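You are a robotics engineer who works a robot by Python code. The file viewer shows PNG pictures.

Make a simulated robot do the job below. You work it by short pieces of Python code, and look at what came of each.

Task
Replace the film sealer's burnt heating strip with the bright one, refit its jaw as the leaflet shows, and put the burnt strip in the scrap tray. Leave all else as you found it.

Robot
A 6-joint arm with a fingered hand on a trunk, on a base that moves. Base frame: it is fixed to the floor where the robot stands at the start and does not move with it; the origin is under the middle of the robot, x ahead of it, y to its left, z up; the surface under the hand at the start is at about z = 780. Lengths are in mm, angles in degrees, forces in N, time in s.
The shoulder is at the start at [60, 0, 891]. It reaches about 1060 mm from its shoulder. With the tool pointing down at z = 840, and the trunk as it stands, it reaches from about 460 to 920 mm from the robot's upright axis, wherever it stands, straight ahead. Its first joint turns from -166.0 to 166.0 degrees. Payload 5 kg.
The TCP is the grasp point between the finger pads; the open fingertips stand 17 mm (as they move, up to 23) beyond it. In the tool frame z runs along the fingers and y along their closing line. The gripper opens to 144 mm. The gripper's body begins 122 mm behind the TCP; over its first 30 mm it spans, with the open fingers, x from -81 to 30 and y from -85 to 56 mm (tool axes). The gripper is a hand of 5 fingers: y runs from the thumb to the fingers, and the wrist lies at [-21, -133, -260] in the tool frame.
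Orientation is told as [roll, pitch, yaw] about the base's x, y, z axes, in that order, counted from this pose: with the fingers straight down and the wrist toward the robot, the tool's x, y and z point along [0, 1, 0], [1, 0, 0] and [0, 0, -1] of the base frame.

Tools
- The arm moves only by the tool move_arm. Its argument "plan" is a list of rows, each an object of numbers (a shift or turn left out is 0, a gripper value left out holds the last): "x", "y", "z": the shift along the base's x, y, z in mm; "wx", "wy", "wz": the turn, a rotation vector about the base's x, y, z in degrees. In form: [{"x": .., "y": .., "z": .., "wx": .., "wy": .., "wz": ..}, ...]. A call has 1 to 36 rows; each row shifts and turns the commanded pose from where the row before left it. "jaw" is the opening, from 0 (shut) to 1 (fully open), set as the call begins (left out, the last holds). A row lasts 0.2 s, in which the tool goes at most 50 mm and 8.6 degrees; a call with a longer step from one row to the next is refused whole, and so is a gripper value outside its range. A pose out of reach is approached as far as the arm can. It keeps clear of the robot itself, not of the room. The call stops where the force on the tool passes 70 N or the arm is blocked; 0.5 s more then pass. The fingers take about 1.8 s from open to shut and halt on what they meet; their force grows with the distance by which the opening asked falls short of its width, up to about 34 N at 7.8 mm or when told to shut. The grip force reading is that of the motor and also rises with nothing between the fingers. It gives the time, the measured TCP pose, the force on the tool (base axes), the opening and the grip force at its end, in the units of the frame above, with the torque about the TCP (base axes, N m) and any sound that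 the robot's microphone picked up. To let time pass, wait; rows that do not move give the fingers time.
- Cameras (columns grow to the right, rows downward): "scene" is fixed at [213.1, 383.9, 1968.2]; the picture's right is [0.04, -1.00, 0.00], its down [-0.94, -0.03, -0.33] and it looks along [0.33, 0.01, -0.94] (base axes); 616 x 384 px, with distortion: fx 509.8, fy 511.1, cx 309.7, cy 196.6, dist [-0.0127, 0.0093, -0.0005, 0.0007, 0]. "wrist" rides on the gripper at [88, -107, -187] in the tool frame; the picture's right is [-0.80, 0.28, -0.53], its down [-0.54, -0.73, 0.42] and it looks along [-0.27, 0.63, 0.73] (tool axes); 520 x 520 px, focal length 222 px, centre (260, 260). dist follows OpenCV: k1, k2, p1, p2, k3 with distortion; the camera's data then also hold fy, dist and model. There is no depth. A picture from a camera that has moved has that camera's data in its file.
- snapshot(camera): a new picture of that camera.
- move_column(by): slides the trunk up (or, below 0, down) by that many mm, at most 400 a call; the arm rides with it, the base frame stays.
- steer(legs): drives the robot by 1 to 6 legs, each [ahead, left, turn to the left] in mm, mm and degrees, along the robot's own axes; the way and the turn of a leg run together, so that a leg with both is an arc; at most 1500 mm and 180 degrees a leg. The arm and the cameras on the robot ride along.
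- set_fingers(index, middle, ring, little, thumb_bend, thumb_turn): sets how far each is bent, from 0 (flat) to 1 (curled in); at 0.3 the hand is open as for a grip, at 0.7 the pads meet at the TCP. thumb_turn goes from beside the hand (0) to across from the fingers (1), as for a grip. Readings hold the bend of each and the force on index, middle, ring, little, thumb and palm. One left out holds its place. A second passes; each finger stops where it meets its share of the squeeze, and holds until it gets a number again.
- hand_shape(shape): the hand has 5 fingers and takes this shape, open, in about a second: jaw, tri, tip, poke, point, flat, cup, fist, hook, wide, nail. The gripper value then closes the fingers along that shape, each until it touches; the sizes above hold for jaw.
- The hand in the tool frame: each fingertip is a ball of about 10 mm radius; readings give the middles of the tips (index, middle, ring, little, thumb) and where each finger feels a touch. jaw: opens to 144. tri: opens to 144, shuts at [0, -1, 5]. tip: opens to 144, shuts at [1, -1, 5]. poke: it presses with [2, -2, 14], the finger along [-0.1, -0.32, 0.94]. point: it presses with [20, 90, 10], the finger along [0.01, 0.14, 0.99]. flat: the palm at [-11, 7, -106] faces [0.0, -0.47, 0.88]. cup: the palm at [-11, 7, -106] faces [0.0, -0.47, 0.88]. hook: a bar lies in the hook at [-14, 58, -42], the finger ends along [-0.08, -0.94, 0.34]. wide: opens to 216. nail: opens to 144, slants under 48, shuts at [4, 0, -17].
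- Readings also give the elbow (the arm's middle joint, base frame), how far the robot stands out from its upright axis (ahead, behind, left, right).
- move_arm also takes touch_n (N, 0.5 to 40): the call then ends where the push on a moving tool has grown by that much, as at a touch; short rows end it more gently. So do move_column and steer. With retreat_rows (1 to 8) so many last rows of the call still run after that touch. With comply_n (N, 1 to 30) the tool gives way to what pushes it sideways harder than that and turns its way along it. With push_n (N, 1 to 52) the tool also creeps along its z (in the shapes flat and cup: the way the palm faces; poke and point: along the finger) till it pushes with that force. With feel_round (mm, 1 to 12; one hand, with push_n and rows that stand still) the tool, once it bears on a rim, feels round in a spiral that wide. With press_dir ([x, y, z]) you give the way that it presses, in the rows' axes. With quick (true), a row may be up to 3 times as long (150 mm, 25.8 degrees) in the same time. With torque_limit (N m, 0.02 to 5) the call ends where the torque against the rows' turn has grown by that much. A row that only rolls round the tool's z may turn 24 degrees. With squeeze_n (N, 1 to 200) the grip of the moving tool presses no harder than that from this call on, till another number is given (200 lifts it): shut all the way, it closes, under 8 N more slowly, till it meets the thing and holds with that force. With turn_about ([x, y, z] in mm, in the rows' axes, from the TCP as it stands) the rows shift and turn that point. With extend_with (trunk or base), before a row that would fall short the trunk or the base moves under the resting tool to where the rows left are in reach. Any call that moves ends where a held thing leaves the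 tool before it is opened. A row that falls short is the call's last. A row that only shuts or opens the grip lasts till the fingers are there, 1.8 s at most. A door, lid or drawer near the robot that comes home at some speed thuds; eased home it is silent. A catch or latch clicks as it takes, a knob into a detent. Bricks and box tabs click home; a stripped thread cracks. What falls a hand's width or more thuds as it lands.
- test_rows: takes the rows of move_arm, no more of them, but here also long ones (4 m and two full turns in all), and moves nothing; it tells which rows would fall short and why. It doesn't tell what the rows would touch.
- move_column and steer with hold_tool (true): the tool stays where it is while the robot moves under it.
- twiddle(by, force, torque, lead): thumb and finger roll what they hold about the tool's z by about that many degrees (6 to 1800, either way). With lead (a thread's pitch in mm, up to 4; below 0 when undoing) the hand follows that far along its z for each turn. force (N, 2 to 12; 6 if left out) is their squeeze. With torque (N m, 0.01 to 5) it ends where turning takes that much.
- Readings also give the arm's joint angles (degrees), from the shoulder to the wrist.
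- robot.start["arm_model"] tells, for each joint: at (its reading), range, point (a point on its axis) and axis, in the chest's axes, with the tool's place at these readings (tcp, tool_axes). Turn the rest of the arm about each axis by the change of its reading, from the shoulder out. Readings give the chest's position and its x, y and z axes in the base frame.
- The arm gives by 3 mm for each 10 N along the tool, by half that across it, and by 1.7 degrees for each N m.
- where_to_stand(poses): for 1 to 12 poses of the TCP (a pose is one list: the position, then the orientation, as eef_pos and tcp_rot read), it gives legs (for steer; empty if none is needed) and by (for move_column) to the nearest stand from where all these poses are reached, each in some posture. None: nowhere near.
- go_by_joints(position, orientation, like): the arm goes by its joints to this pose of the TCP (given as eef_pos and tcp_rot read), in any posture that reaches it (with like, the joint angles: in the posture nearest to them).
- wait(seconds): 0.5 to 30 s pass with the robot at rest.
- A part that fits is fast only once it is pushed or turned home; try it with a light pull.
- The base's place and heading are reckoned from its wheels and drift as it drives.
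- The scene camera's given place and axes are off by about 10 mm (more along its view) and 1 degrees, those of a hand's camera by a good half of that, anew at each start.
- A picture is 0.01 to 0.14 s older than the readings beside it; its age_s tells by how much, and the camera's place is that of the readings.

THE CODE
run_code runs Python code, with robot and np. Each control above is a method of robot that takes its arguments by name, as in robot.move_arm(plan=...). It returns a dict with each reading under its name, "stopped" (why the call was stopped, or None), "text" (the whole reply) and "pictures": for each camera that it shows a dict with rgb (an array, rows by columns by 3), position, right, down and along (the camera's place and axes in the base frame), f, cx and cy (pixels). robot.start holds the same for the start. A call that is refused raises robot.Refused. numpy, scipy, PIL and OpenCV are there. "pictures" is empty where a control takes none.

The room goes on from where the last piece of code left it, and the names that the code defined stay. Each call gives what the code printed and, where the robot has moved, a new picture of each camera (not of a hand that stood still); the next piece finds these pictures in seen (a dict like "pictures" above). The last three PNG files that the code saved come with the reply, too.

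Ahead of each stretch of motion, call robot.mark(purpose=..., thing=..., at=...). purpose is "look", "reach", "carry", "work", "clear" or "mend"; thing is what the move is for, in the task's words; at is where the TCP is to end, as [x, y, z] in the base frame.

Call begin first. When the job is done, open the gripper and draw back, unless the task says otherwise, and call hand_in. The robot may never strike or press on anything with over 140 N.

Request:
begin()

```text
The code runs in /workdir/runs/start0.
t: 0.0
eef_pos: [390.4, 357.1, 1037.0]
tcp_rot: [0.0, 0.0, 0.0]
wrist_force: [0.6, 0.0, 0.1]
moment: [-0.01, 0.0, 0.01]
opening: 143.6
finger_force: 0.1
shape: jaw
bend: [0.3, 0.3, 0.3, 0.3, 0.3, 0.97]
finger forces: [0.1, 0.0, 0.0, 0.1, 0.0, 0.0]
fingertips: [[8.9, 80.7, 5.5], [-16.6, 81.7, 6.1], [-39.5, 83.3, -0.4], [-61.3, 80.1, -26.0], [-0.1, -83.6, 2.9]]
joint angles: [-59.5, -9.7, 0.0, 98.0, -58.3, 87.6, 38.2]
elbow: [48.6, -16.9, 1245.8]
trunk travel left (down, up): [-300.0, 290.0]
robot x, y, heading: [-3.2, -1.5, 0.0]
stands out: [498.0, 319.0, 462.0, 319.0]
chest position: [0.3, 0.5, 891.5]
chest axes: [[1.0, 0.0, -0.0002], [0.0, 1.0, -0.0011], [0.0002, 0.0011, 1.0]]
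at 0 s; pictures: scene, wrist
```

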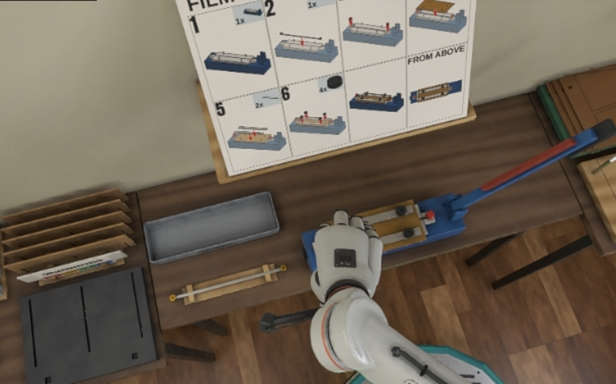

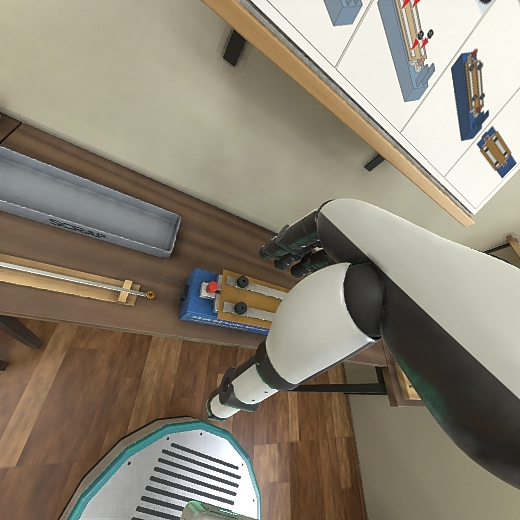

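```python
import cv2, json
from PIL import Image
s=robot.start
print({k:v for k,v in s.items() if k not in('pictures','text')})
for c,p in s['pictures'].items():
    print(c,{k:v for k,v in p.items() if k!='rgb'})
def up(im,box,sc,name):
    x0,y0,x1,y1=box
    o=cv2.resize(im[y0:y1,x0:x1],None,fx=sc,fy=sc,interpolation=cv2.INTER_CUBIC)
    Image.fromarray(o).save(name)
sc0=s['pictures']['scene']; wr0=s['pictures']['wrist']
up(sc0['rgb'],(170,0,490,190),5,'a.png')
up(sc0['rgb'],(130,150,616,340),3,'b.png')
up(wr0['rgb'],(0,130,320,360),4,'c.png')
```

```text
{'stopped': None, 't': 0.0, 'eef_pos': [390.4, 357.1, 1037.0], 'tcp_rot': [0.0, 0.0, 0.0], 'wrist_force': [0.6, 0.0, 0.1], 'moment': [-0.01, 0.0, 0.01], 'opening': 143.6, 'finger_force': 0.1, 'shape': 'jaw', 'bend': [0.3, 0.3, 0.3, 0.3, 0.3, 0.97], 'finger forces': [0.1, 0.0, 0.0, 0.1, 0.0, 0.0], 'fingertips': [[8.9, 80.7, 5.5], [-16.6, 81.7, 6.1], [-39.5, 83.3, -0.4], [-61.3, 80.1, -26.0], [-0.1, -83.6, 2.9]], 'joint angles': [-59.5, -9.7, 0.0, 98.0, -58.3, 87.6, 38.2], 'elbow': [48.6, -16.9, 1245.8], 'trunk travel left (down, up)': [-300.0, 290.0], 'robot x, y, heading': [-3.2, -1.5, 0.0], 'stands out': [498.0, 319.0, 462.0, 319.0], 'chest position': [0.3, 0.5, 891.5], 'chest axes': [[1.0, 0.0, -0.0002], [0.0, 1.0, -0.0011], [0.0002, 0.0011, 1.0]], 'arm_model': {'at': [-59.52, -9.75, 0.0, 98.03, -58.3, 87.61, 38.22], 'range': [[-164.0, 164.0], [-84.0, 118.0], [0.0, 0.0], [2.0, 147.0], [-164.0, 164.0], [-164.0, 164.0], [-172.0, 172.0]], 'point': [[59.9, -0.8, -171.4], [59.9, -1.0, 0.3], [50.7, -16.6, 104.8], [49.0, -19.8, 355.5], [115.0, 92.2, 398.7], [256.4, 332.6, 407.3], [298.5, 332.7, 351.4]], 'axis': [[0.0002, 0.0011, -1.0], [-0.8618, 0.5072, 0.0004], [0.0, 0.0, 0.0], [-0.8618, 0.5072, 0.0004], [0.507, 0.8614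, 0.031], [-0.1273, 0.6815, -0.7207], [0.6015, 0.0014, -0.7989]], 'slides': [False, False, False, False, False, False, False], 'tcp': [389.6, 354.3, 147.1], 'tool_axes': [[-0.0002, 1.0, 0.0016], [1.0, 0.0002, -0.0004], [-0.0004, 0.0016, -1.0]]}}
scene {'position': array([ 213.1,  383.9, 1968.2]), 'right': array([ 0.0366, -0.9993,  0.    ]), 'down': array([-0.9439, -0.0345, -0.3284]), 'along': array([ 0.3281,  0.012 , -0.9446]), 'f': 509.8, 'cx': 309.7, 'cy': 196.6, 'fy': 511.1, 'dist': array([-0.0127,  0.0093, -0.0005,  0.0007,  0.    ]), 'model': 'radial', 'age_s': 0.019}
wrist {'position': array([ 283.1,  446.1, 1224.2]), 'right': array([ 0.2848, -0.7961,  0.5339]), 'down': array([-0.7269, -0.5425, -0.4211]), 'along': array([ 0.6249, -0.2681, -0.7331]), 'f': 221.5, 'cx': 260.0, 'cy': 260.0, 'age_s': 0.038}
at 0 s; pictures: a.png, b.png, c.png
```

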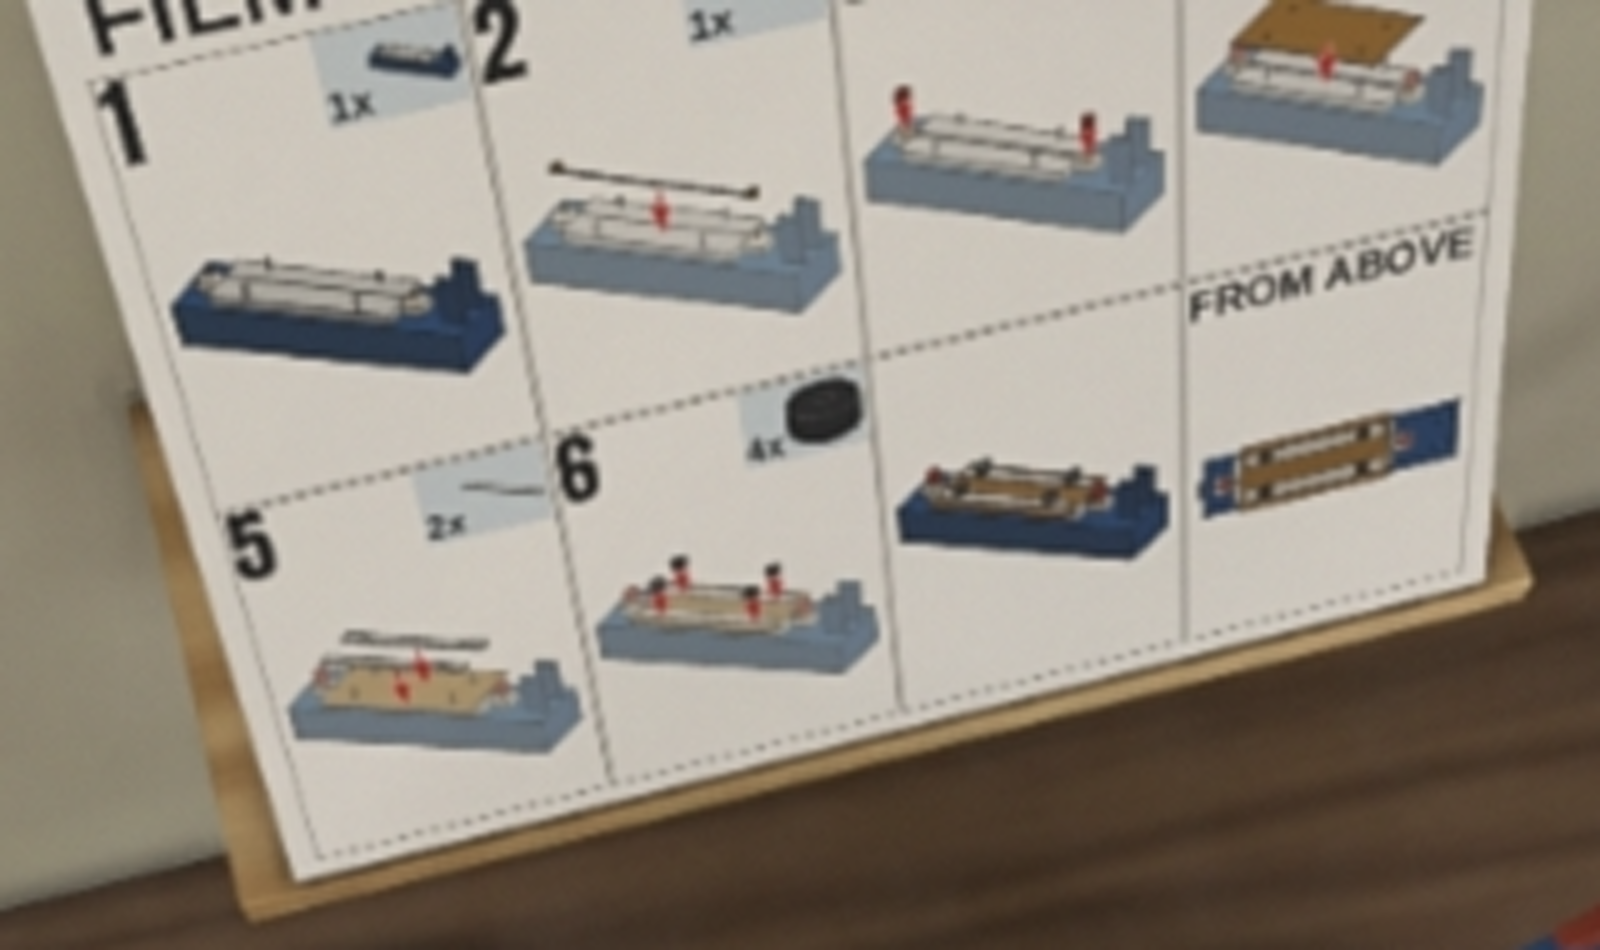

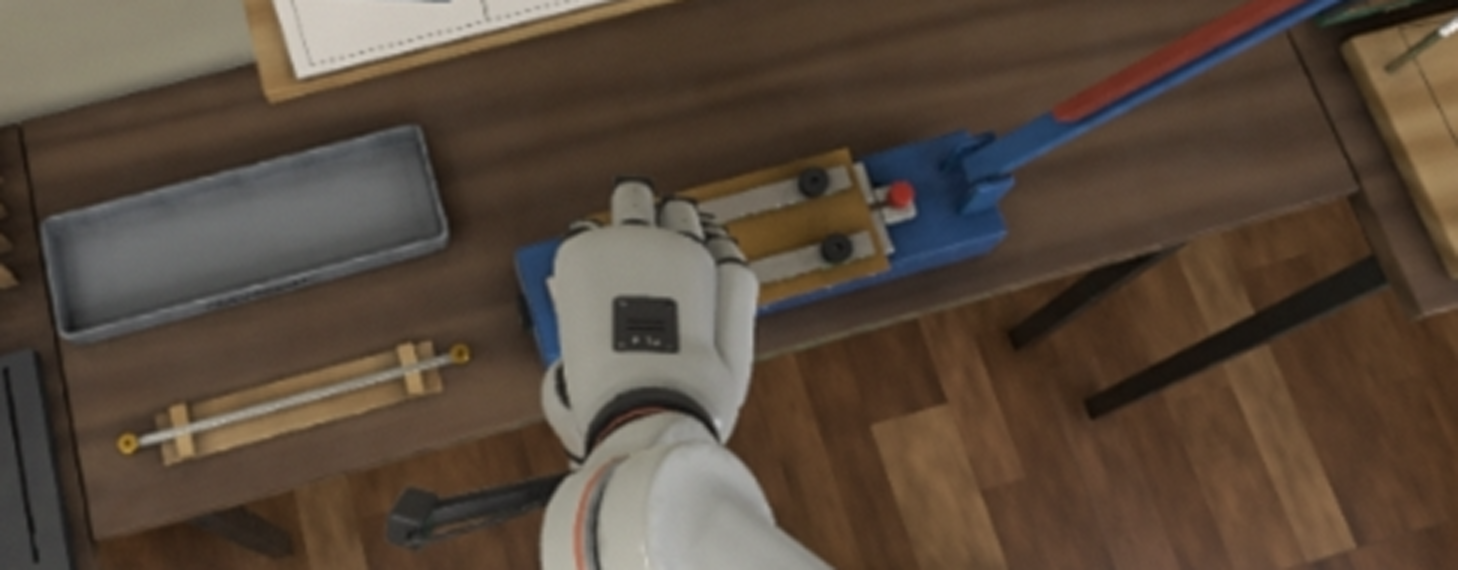

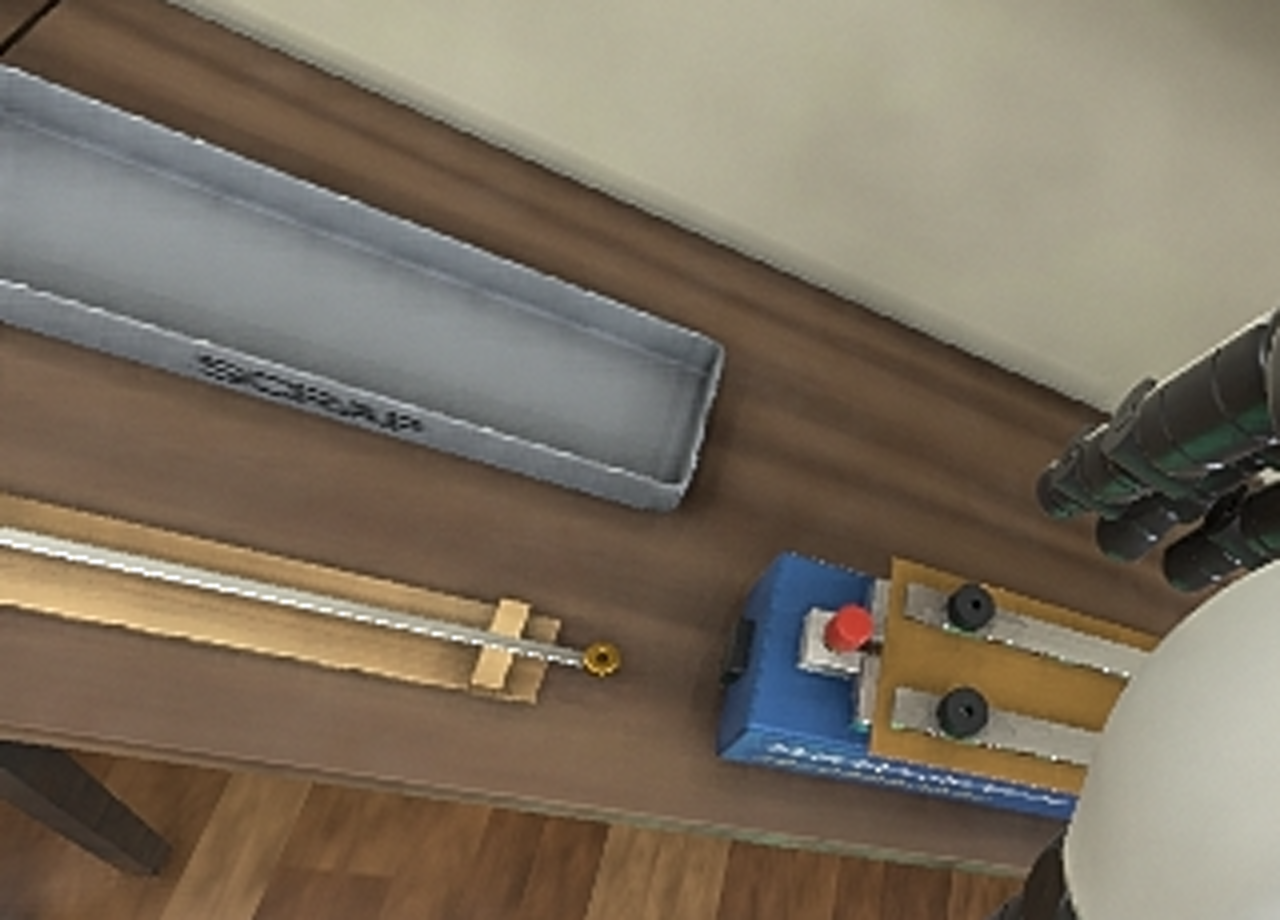

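```python
import time
def snap(cam,n=1):
    ims=[]
    for i in range(n):
        r=robot.snapshot(camera=cam)
        p=r['pictures'][cam]; ims.append(p['rgb'].astype(np.float32))
    p=dict(p); p['rgb']=np.clip(np.mean(ims,0)+.5,0,255).astype(np.uint8)
    return p
t0=time.time()
S0=snap('scene',8); W0=snap('wrist',6)
print(time.time()-t0)
up(S0['rgb'],(170,0,490,190),5,'a.png')
up(W0['rgb'],(300,0,520,230),6,'b.png')
up(W0['rgb'],(170,250,300,345),10,'c.png')
def ray(p,u,v):
    fy=p.get('fy',p['f'])
    if 'dist' in p:
        K=np.array([[p['f'],0,p['cx']],[0,fy,p['cy']],[0,0,1]])
        x,y=cv2.undistortPoints(np.array([[[u,v]]],float),K,np.array(p['dist']))[0,0]
    else: x,y=(u-p['cx'])/p['f'],(v-p['cy'])/fy
    d=np.array(p['along'])+x*np.array(p['right'])+y*np.array(p['down'])
    return np.array(p['position']),d/np.linalg.norm(d)
def onz(p,u,v,z):
    o,d=ray(p,u,v); return o+d*(z-o[2])/d[2]
def proj(p,X):
    X=np.atleast_2d(X)-np.array(p['position'])
    z=X@p['along']; x=X@p['right']/z; y=X@p['down']/z
    if 'dist' in p:
        k1,k2,p1,p2,k3=p['dist']; r2=x*x+y*y; g=1+k1*r2+k2*r2**2+k3*r2**3
        x,y=x*g+2*p1*x*y+p2*(r2+2*x*x), y*g+p1*(r2+2*y*y)+2*p2*x*y
    return np.stack([p['cx']+p['f']*x,p['cy']+p.get('fy',p['f'])*y],-1)
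def tri(obs):
    A=np.zeros((3,3));b=np.zeros(3)
    for p,u,v in obs:
        o,d=ray(p,u,v);M=np.eye(3)-np.outer(d,d);A+=M;b+=M@o
    X=np.linalg.solve(A,b)
    return X,[np.round(proj(p,X)[0]-[u,v],1) for p,u,v in obs]
print(tri([(S0,130+460/3,150+354/3),(W0,601/4,130+659/4)]))
print(tri([(S0,130+417/3,150+127/3),(W0,723/4,130+347/4)]))
print(tri([(S0,130+517/3,150+250/3),(W0,785/4,130+553/4)]))
for n,(u,v,z) in dict(eyeL=(127,443,800),eyeR=(460,354,800),nutRF=(813,182,860),nutRN=(835,247,860),redR=(900,194,860),tabNL=(93,540,780),tabNR=(1355,190,780),tabFL=(20,125,780),hinge=(975,165,870)).items():
    print(n,onz(S0,130+u/3,150+v/3,z).round(1))
```

```text
9.548273801803589
(array([459.42837601, 462.12963164, 715.15843918]), [array([-1.5, -0.2]), array([1.4, 1.1])])
(array([631.60796519, 505.02850885, 783.36333486]), [array([-2.1,  0.2]), array([2.1, 1.2])])
(array([529.44756373, 415.3921725 , 791.75736541]), [array([-1. , -0.3]), array([0.8, 0.9])])
eyeL [364.9 702.1 800. ]
eyeR [442.2 453.4 800. ]
nutRF [571.8 188.8 860. ]
nutRN [521.4 173.4 860. ]
redR [564.6 123.  860. ]
tabNL [294.2 724.3 780. ]
tabNR [ 606.8 -266.8  780. ]
tabFL [622.9 828.4 780. ]
hinge [586.5  67.7 870. ]
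at 0 s; pictures: a.png, b.png, c.png
```

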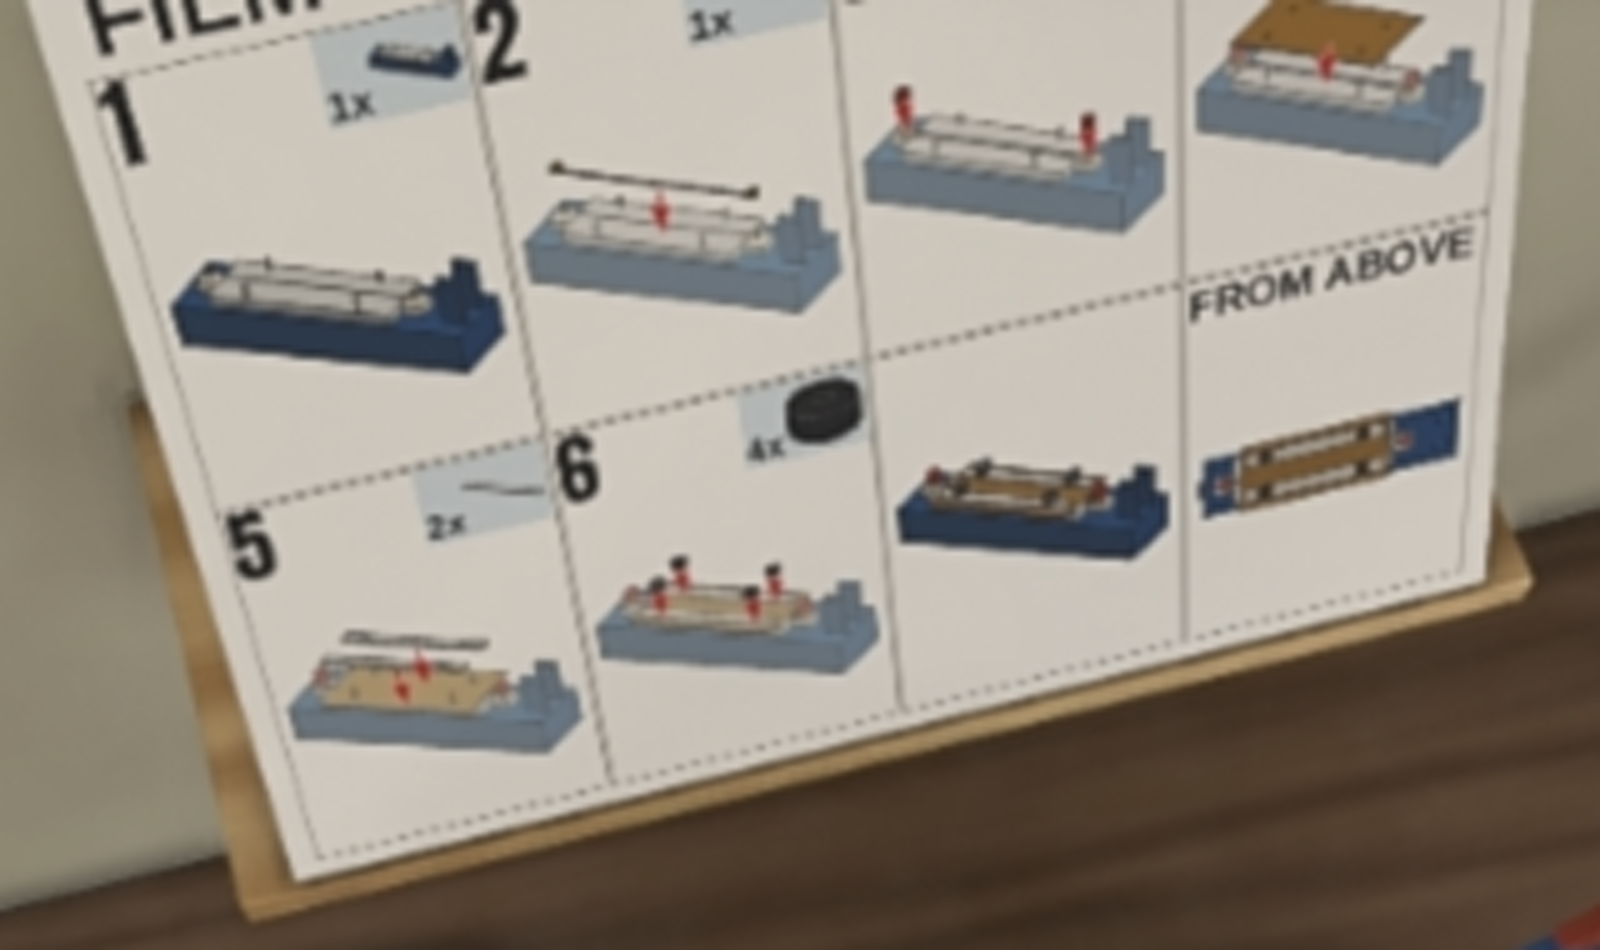

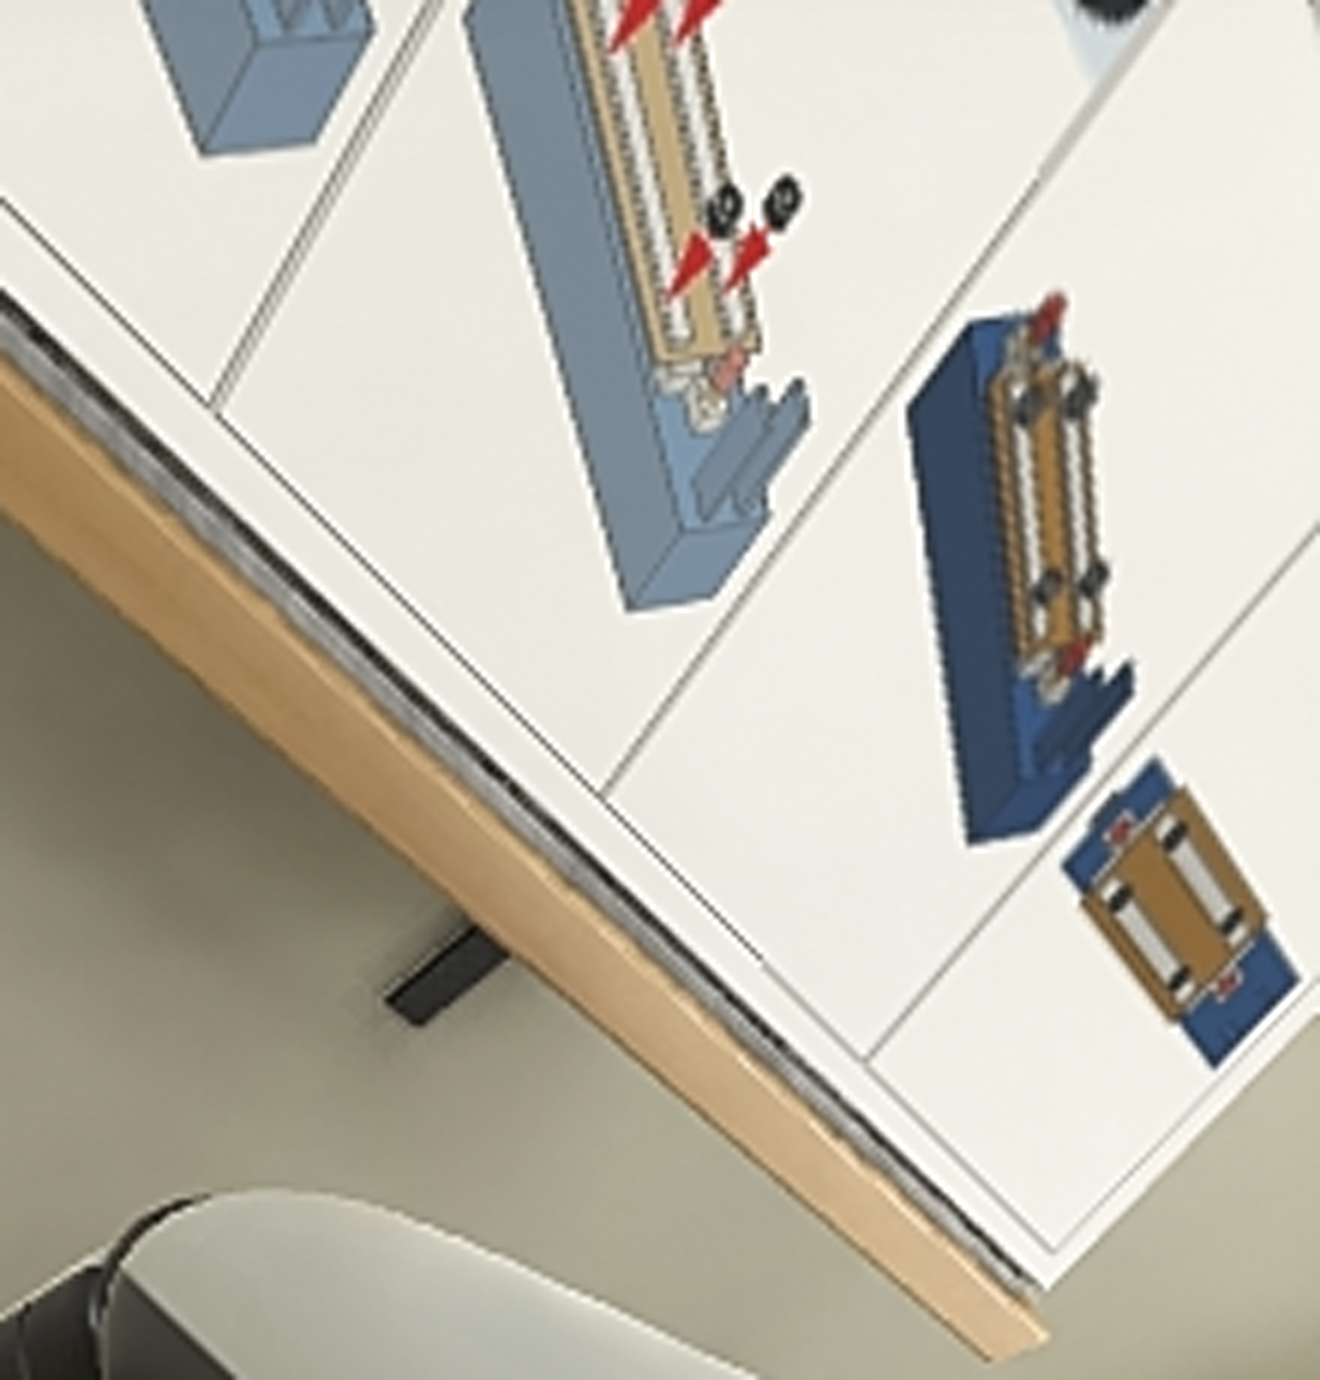

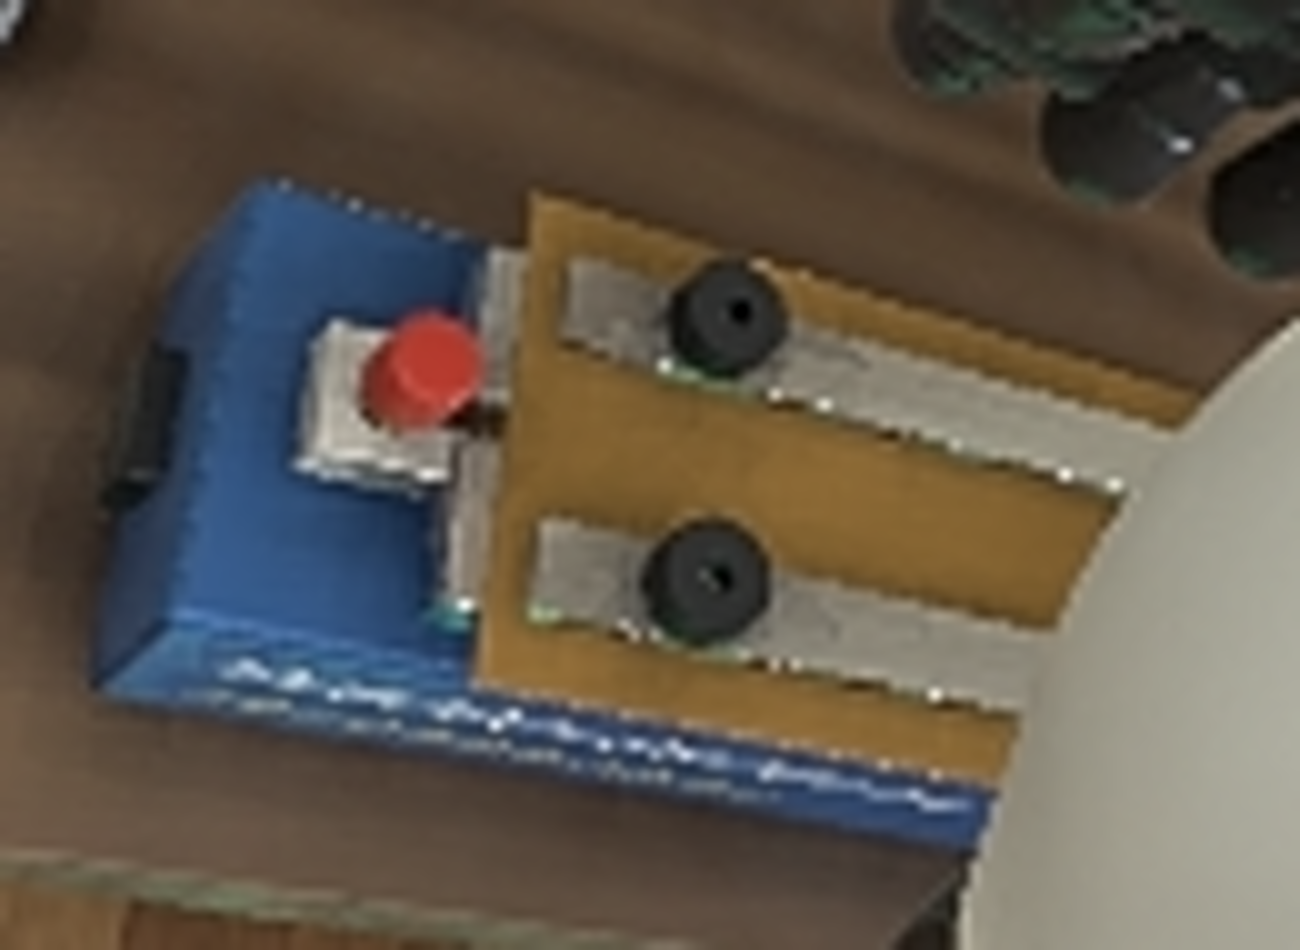

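```python
print('shelf R',tri([(S0,170+1530/5,585/5),(W0,300+1047/6,1337/6)]))
print('leaflet RB',tri([(S0,170+1486/5,580/5),(W0,300+1047/6,1290/6)]))
print('grid',tri([(S0,170+1183/5,640/5),(W0,300+866/6,1060/6)]))
print('grid',tri([(S0,170+903/5,712/5),(W0,300+603/6,797/6)]))
print('grid',tri([(S0,170+610/5,785/5),(W0,300+215/6,410/6)]))
for z in (830,845,860):
  print(z,[onz(W0,170+u/10-.45,250+v/10-.45,z).round(1) for u,v in [(740,312),(718,578),(440,355),(533,192),(475,688)]])
for z in (760,780,800):
  print(z,[onz(W0,u/4,130+v/4,z).round(1) for u,v in [(0,728),(500,797),(1060,866),(601,659),(718,755)]])
from scipy.spatial.transform import Rotation as Rot
R0=np.array([[0,1,0],[1,0,0],[0,0,-1.]]).T
def Rtool(rpy): return Rot.from_euler('xyz',rpy,degrees=True).as_matrix()@R0
for P in ([440,330,880,0,0,17.5],[565,123,880,0,0,17.5],[400,580,810,0,0,17.5],[560,650,830,0,0,17.5],[700,200,800,0,0,17.5]):
    print(P,robot.where_to_stand(poses=[P])['text'])
up(S0['rgb'],(380,100,616,280),6,'a.png')
```

```text
shelf R (array([ 646.93606496,  108.85357578, 1172.4706081 ]), [array([0. , 0.1]), array([ 0., -0.])])
leaflet RB (array([ 644.47820337,  126.20548857, 1179.25176938]), [array([0.1, 0.1]), array([-0. , -0.1])])
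grid (array([ 614.36703153,  233.67734752, 1186.09632545]), [array([-0.2, -0.1]), array([0.1, 0.2])])
grid (array([ 584.44581646,  330.26352162, 1186.2787707 ]), [array([-1.1, -0.4]), array([0.9, 1.5])])
grid (array([ 553.44363406,  428.86698667, 1186.73661409]), [array([-1.8, -0.2]), array([2.1, 2.8])])
830 [array([543.1, 320. , 830. ]), array([485.4, 302.1, 830. ]), array([496.4, 374.3, 830. ]), array([540.7, 372.8, 830. ]), array([440.4, 339.3, 830. ])]
845 [array([533.2, 324.8, 845. ]), array([477.7, 307.6, 845. ]), array([488.3, 377.1, 845. ]), array([530.9, 375.6, 845. ]), array([434.4, 343.4, 845. ])]
860 [array([523.3, 329.6, 860. ]), array([470. , 313.1, 860. ]), array([480.1, 379.8, 860. ]), array([521.1, 378.4, 860. ]), array([428.5, 347.5, 860. ])]
760 [array([321.3, 617.6, 760. ]), array([370.5, 464.6, 760. ]), array([465.2, 185.1, 760. ]), array([444.5, 464.1, 760. ]), array([429.9, 391.3, 760. ])]
780 [array([319.6, 610.2, 780. ]), array([366.7, 463.8, 780. ]), array([457.4, 196.3, 780. ]), array([437.5, 463.3, 780. ]), array([423.6, 393.6, 780. ])]
800 [array([318. , 602.9, 800. ]), array([363., 463., 800.]), array([449.6, 207.6, 800. ]), array([430.6, 462.5, 800. ]), array([417.3, 396. , 800. ])]
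[440, 330, 880, 0, 0, 17.5] legs: []
by: 0.0
[565, 123, 880, 0, 0, 17.5] legs: []
by: 0.0
[400, 580, 810, 0, 0, 17.5] legs: []
by: 0.0
[560, 650, 830, 0, 0, 17.5] legs: [[0.0, 150.0, 0.0]]
by: 0.0
[700, 200, 800, 0, 0, 17.5] legs: []
by: 0.0
at 0 s; pictures: scene, wrist, a.png
```

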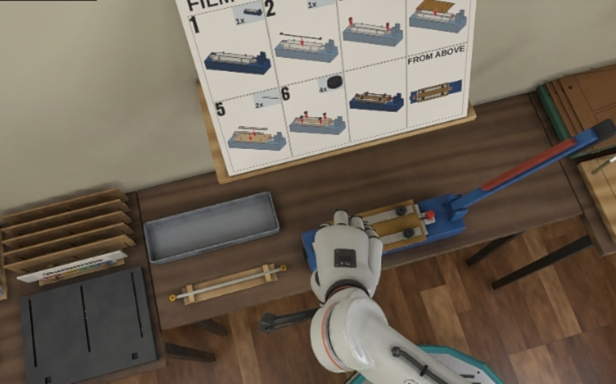

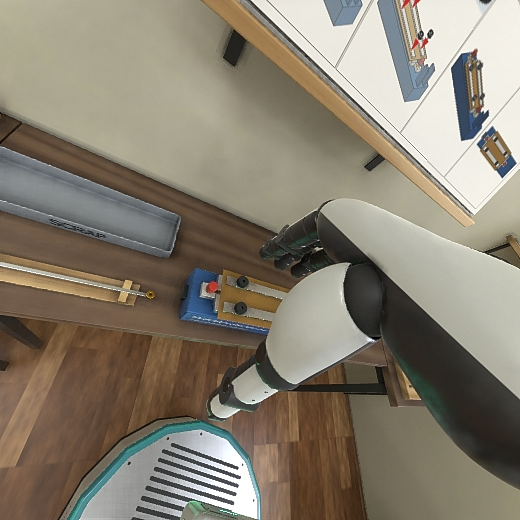

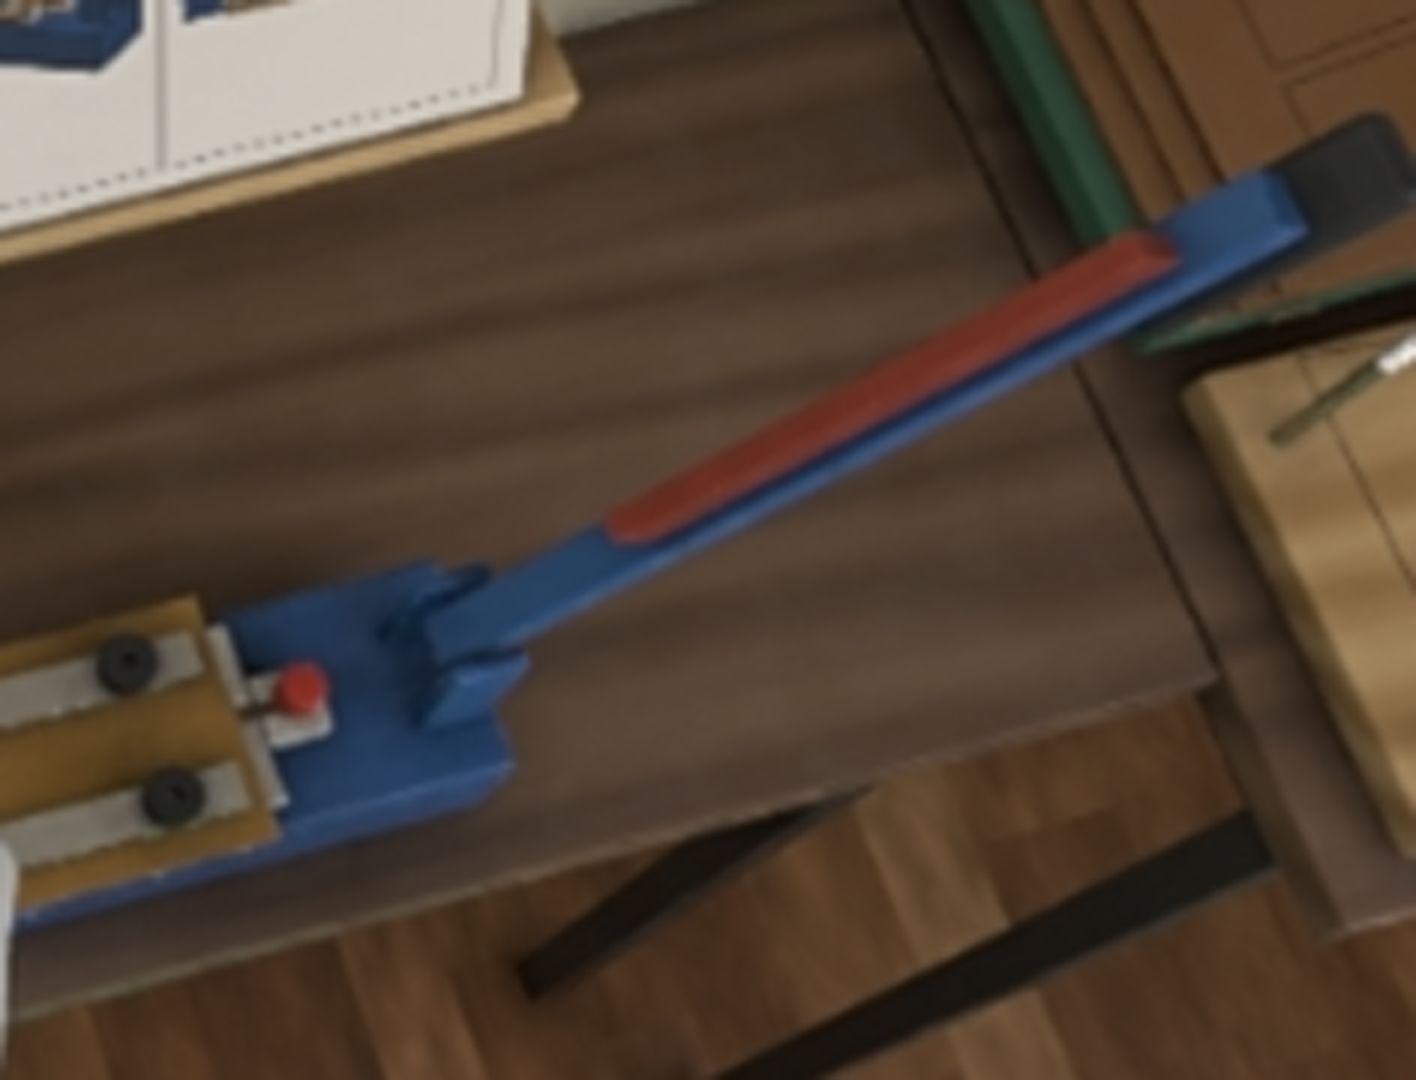

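```python
LOG=[]; PICS={}
def brief(r,extra=()):
    ks=['stopped','t','eef_pos','tcp_rot','wrist_force','moment','opening','finger_force','finger forces']+list(extra)
    print({k:r.get(k) for k in ks})
    for k in r:
        if k not in robot.start and k not in ('pictures','text'): print('   +',k,r[k])
class St: pass
st=St(); st.p=np.array(s['eef_pos'],float); st.R=Rtool(s['tcp_rot']); st.r=s
def upd(r):
    st.r=r; LOG.append({k:v for k,v in r.items() if k!='pictures'}); return r
def keep(name,n=3,scene=False):
    w=snap('wrist',n); w['tcp']=np.array(st.r['eef_pos']); w['rot']=np.array(st.r['tcp_rot']); w['tips']=np.array(st.r['fingertips'])
    PICS[name]=w
    if scene:
        q=snap('scene',n); q['tcp']=w['tcp']; q['rot']=w['rot']; q['tips']=w['tips']; PICS['S'+name]=q
    return w
W0['tcp']=np.array(s['eef_pos']);W0['rot']=np.array(s['tcp_rot']);W0['tips']=np.array(s['fingertips']);PICS['0']=W0
S0['tcp']=W0['tcp'];S0['rot']=W0['rot'];S0['tips']=W0['tips'];PICS['S0']=S0
def rows_to(p0,R0_,wps,step=40,rstep=7):
    rows=[];p=np.array(p0,float);R=R0_
    for w in wps:
        q=np.array(w[0],float); Rq=R if (len(w)<2 or w[1] is None) else (Rtool([0,0,w[1]]) if np.isscalar(w[1]) else (Rtool(w[1]) if np.shape(w[1])==(3,) else w[1]))
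        stp=w[2] if len(w)>2 else step
        rv=Rot.from_matrix(Rq@R.T).as_rotvec(degrees=True); d=q-p
        n=max(1,int(np.ceil(max(np.linalg.norm(d)/stp,np.linalg.norm(rv)/rstep)-1e-6)))
        for i in range(n): rows.append(dict(x=float(d[0]/n),y=float(d[1]/n),z=float(d[2]/n),wx=float(rv[0]/n),wy=float(rv[1]/n),wz=float(rv[2]/n)))
        p,R=q,Rq
    return rows,p,R
def go(wps,step=40,rstep=7,hold=0,quiet=False,**kw):
    rows,p,R=rows_to(st.p,st.R,wps,step,rstep)
    rows+= [dict(x=0.)]*hold
    r=upd(robot.move_arm(plan=rows,**kw))
    if r['stopped'] or any(k in kw for k in('push_n','comply_n','feel_round')):
        st.p=np.array(r['eef_pos'],float); st.R=Rtool(r['tcp_rot'])
    else: st.p,st.R=p,R
    if not quiet: brief(r)
    return r
robot.mark(purpose='reach',thing='near left jaw nut',at=[478,312,855])
r=upd(robot.hand_shape(shape='tip')); print(r['text'])
r=go([([440,300,975],10)],jaw=0.3,step=20)
print(r['text'])
w=keep('1',4,True)
up(w['rgb'],(100,180,420,420),4,'a.png')
```

```text
t: 0.9
eef_pos: [390.5, 357.3, 1037.5]
tcp_rot: [-0.1, 0.0, 0.0]
wrist_force: [0.4, 0.1, 0.1]
moment: [-0.02, -0.03, -0.01]
opening: 140.1
finger_force: 0.0
shape: tip
bend: [0.32, 0.9, 0.94, 0.92, 0.31, 0.97]
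finger forces: [0.0, 0.1, 0.0, 0.1, 0.0, 0.1]
fingertips: [[1.6, 75.8, 5.8], [-12.6, -4.5, -59.8], [-35.8, -10.4, -76.1], [-52.0, -12.9, -78.7], [-0.1, -83.6, 2.9]]
joint angles: [-59.6, -9.6, 0.0, 97.8, -58.4, 87.8, 38.1]
elbow: [49.7, -17.8, 1246.9]
trunk travel left (down, up): [-300.0, 290.0]
robot x, y, heading: [-3.2, -1.5, 0.0]
stands out: [480.0, 319.0, 462.0, 319.0]
chest position: [0.3, 0.5, 891.5]
chest axes: [[1.0, 0.0, -0.0001], [0.0, 1.0, -0.0012], [0.0001, 0.0012, 1.0]]
{'stopped': None, 't': 3.0, 'eef_pos': [438.8, 298.3, 977.7], 'tcp_rot': [0.0, 0.1, 10.1], 'wrist_force': [0.2, 0.7, 0.5], 'moment': [-0.03, 0.02, 0.01], 'opening': 39.8, 'finger_force': 0.1, 'finger forces': [0.1, 0.1, 0.0, 0.0, 0.0, 0.0]}
   + joints allow a turn about the tool's z of [100.0, -140.0]
t: 3.0
eef_pos: [438.8, 298.3, 977.7]
tcp_rot: [0.0, 0.1, 10.1]
wrist_force: [0.2, 0.7, 0.5]
moment: [-0.03, 0.02, 0.01]
opening: 39.8
finger_force: 0.1
shape: tip
bend: [0.58, 0.93, 0.95, 0.96, 0.59, 1.0]
finger forces: [0.1, 0.1, 0.0, 0.0, 0.0, 0.0]
fingertips: [[-0.3, 31.2, 5.9], [-12.0, -6.7, -66.3], [-34.6, -9.2, -79.2], [-50.9, -12.0, -87.6], [-0.1, -32.5, 4.0]]
joint angles: [-45.1, -15.3, 0.0, 111.3, -42.4, 64.6, 26.6]
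elbow: [21.0, -39.1, 1240.3]
joints allow a turn about the tool's z of: [100.0, -140.0]
trunk travel left (down, up): [-300.0, 290.0]
robot x, y, heading: [-3.2, -1.5, 0.0]
stands out: [504.0, 319.0, 380.0, 319.0]
chest position: [0.4, 0.3, 891.5]
chest axes: [[1.0, 0.0, -0.0002], [0.0, 1.0, -0.0009], [0.0002, 0.0009, 1.0]]
at 3 s; pictures: scene, wrist, a.png
```

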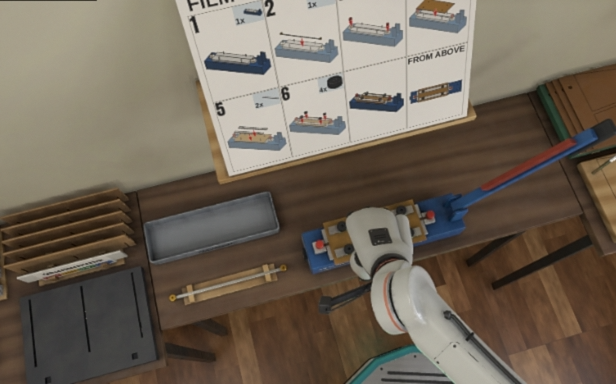

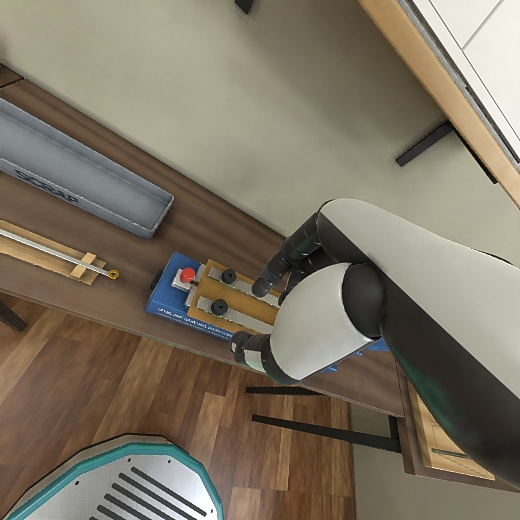

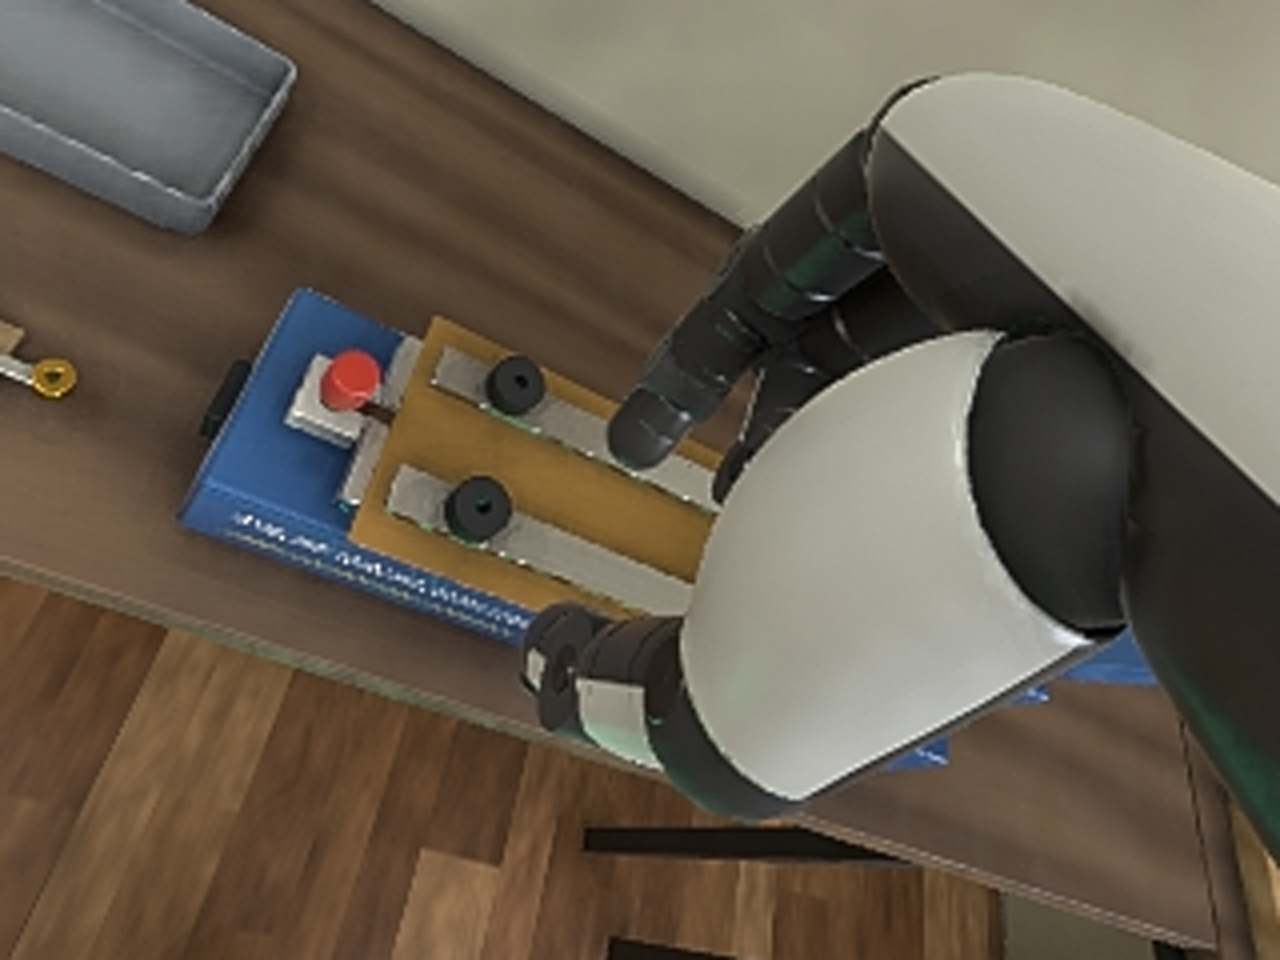

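```python
def crop(p,box,sc,name=None,grid=10):
    x0,y0,x1,y1=box
    o=cv2.resize(p['rgb'][y0:y1,x0:x1],None,fx=sc,fy=sc,interpolation=cv2.INTER_CUBIC).copy()
    if grid:
        for x in range(-(-x0//grid)*grid,x1,grid):
            X=int((x-x0+.5)*sc); cv2.line(o,(X,0),(X,8),(255,255,0),1); cv2.putText(o,str(x),(X-12,20),0,.4,(255,255,0),1)
        for y in range(-(-y0//grid)*grid,y1,grid):
            Y=int((y-y0+.5)*sc); cv2.line(o,(0,Y),(8,Y),(255,255,0),1); cv2.putText(o,str(y),(10,Y+4),0,.4,(255,255,0),1)
    if name: Image.fromarray(o).save(name)
    return o
def c2p(box,sc,u,v): return box[0]+(u+.5)/sc-.5, box[1]+(v+.5)/sc-.5
def rect(p,O,a,b,ra,rb,sc):
    A=np.arange(ra[0],ra[1],1/sc);B=np.arange(rb[0],rb[1],1/sc)
    AA,BB=np.meshgrid(A,B); X=np.array(O)+AA[...,None]*np.array(a)+BB[...,None]*np.array(b)
    uv=proj(p,X.reshape(-1,3)).reshape(*AA.shape,2).astype(np.float32)
    return cv2.remap(p['rgb'],uv[...,0],uv[...,1],cv2.INTER_CUBIC)
W1=PICS['1']
b0=(170,250,300,345); b1=(100,180,420,420)
for n,(a,b) in dict(nutFL=((740,312),(520,380)),nutNL=((718,578),(484,505)),cap=((440,355),(354,374)),covF=((533,192),(436,316)),covN=((475,688),(350,540)),blueNt=((175,615),(203,480)),blueNb=((92,685),(180,525))).items():
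    print(n,tri([(W0,*c2p(b0,10,*a)),(W1,*c2p(b1,4,*b))]))
print(tri([(W0,*c2p((0,130),4,601,659)),(W1,*c2p(b1,4,55,378))]))
th=np.radians(17.5); N=np.array([np.cos(th),np.sin(th),0]); Sx=np.array([np.sin(th),-np.cos(th),0]); Z=np.array([0,0,1.])
Image.fromarray(rect(W1,[425,392,850],Sx,-Z,(-20,200),(0,90),7)).save('a.png')
crop(W1,(135,240,285,350),9,'b.png')
crop(PICS['S1'],(290,170,480,290),7,'c.png')
```

```text
nutFL (array([523.48461752, 329.71352793, 860.77998591]), [array([ 0.2, -0.3]), array([-0.2,  0.3])])
nutNL (array([474.47426919, 310.40138687, 852.82055348]), [array([ 0.2, -0.3]), array([-0.3,  0.4])])
cap (array([479.36829062, 379.87463685, 860.36382135]), [array([-0.1,  0.2]), array([ 0.2, -0.3])])
covF (array([540.90679032, 372.83655398, 830.35561874]), [array([ 0.1, -0.2]), array([-0.1,  0.2])])
covN (array([439.56684736, 340.35792002, 833.62681108]), [array([ 0.1, -0.3]), array([-0.2,  0.3])])
blueNt (array([427.83150981, 394.04136516, 824.09835339]), [array([ 0. , -0.1]), array([-0.1,  0.1])])
blueNb (array([429.51970491, 393.13304589, 760.27732549]), [array([-0.1,  0.4]), array([ 0.3, -0.5])])
(array([436.8010429 , 464.16464122, 783.48076926]), [array([ 0. , -0.1]), array([-0.1,  0.1])])
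at 3 s; pictures: a.png, b.png, c.png
```

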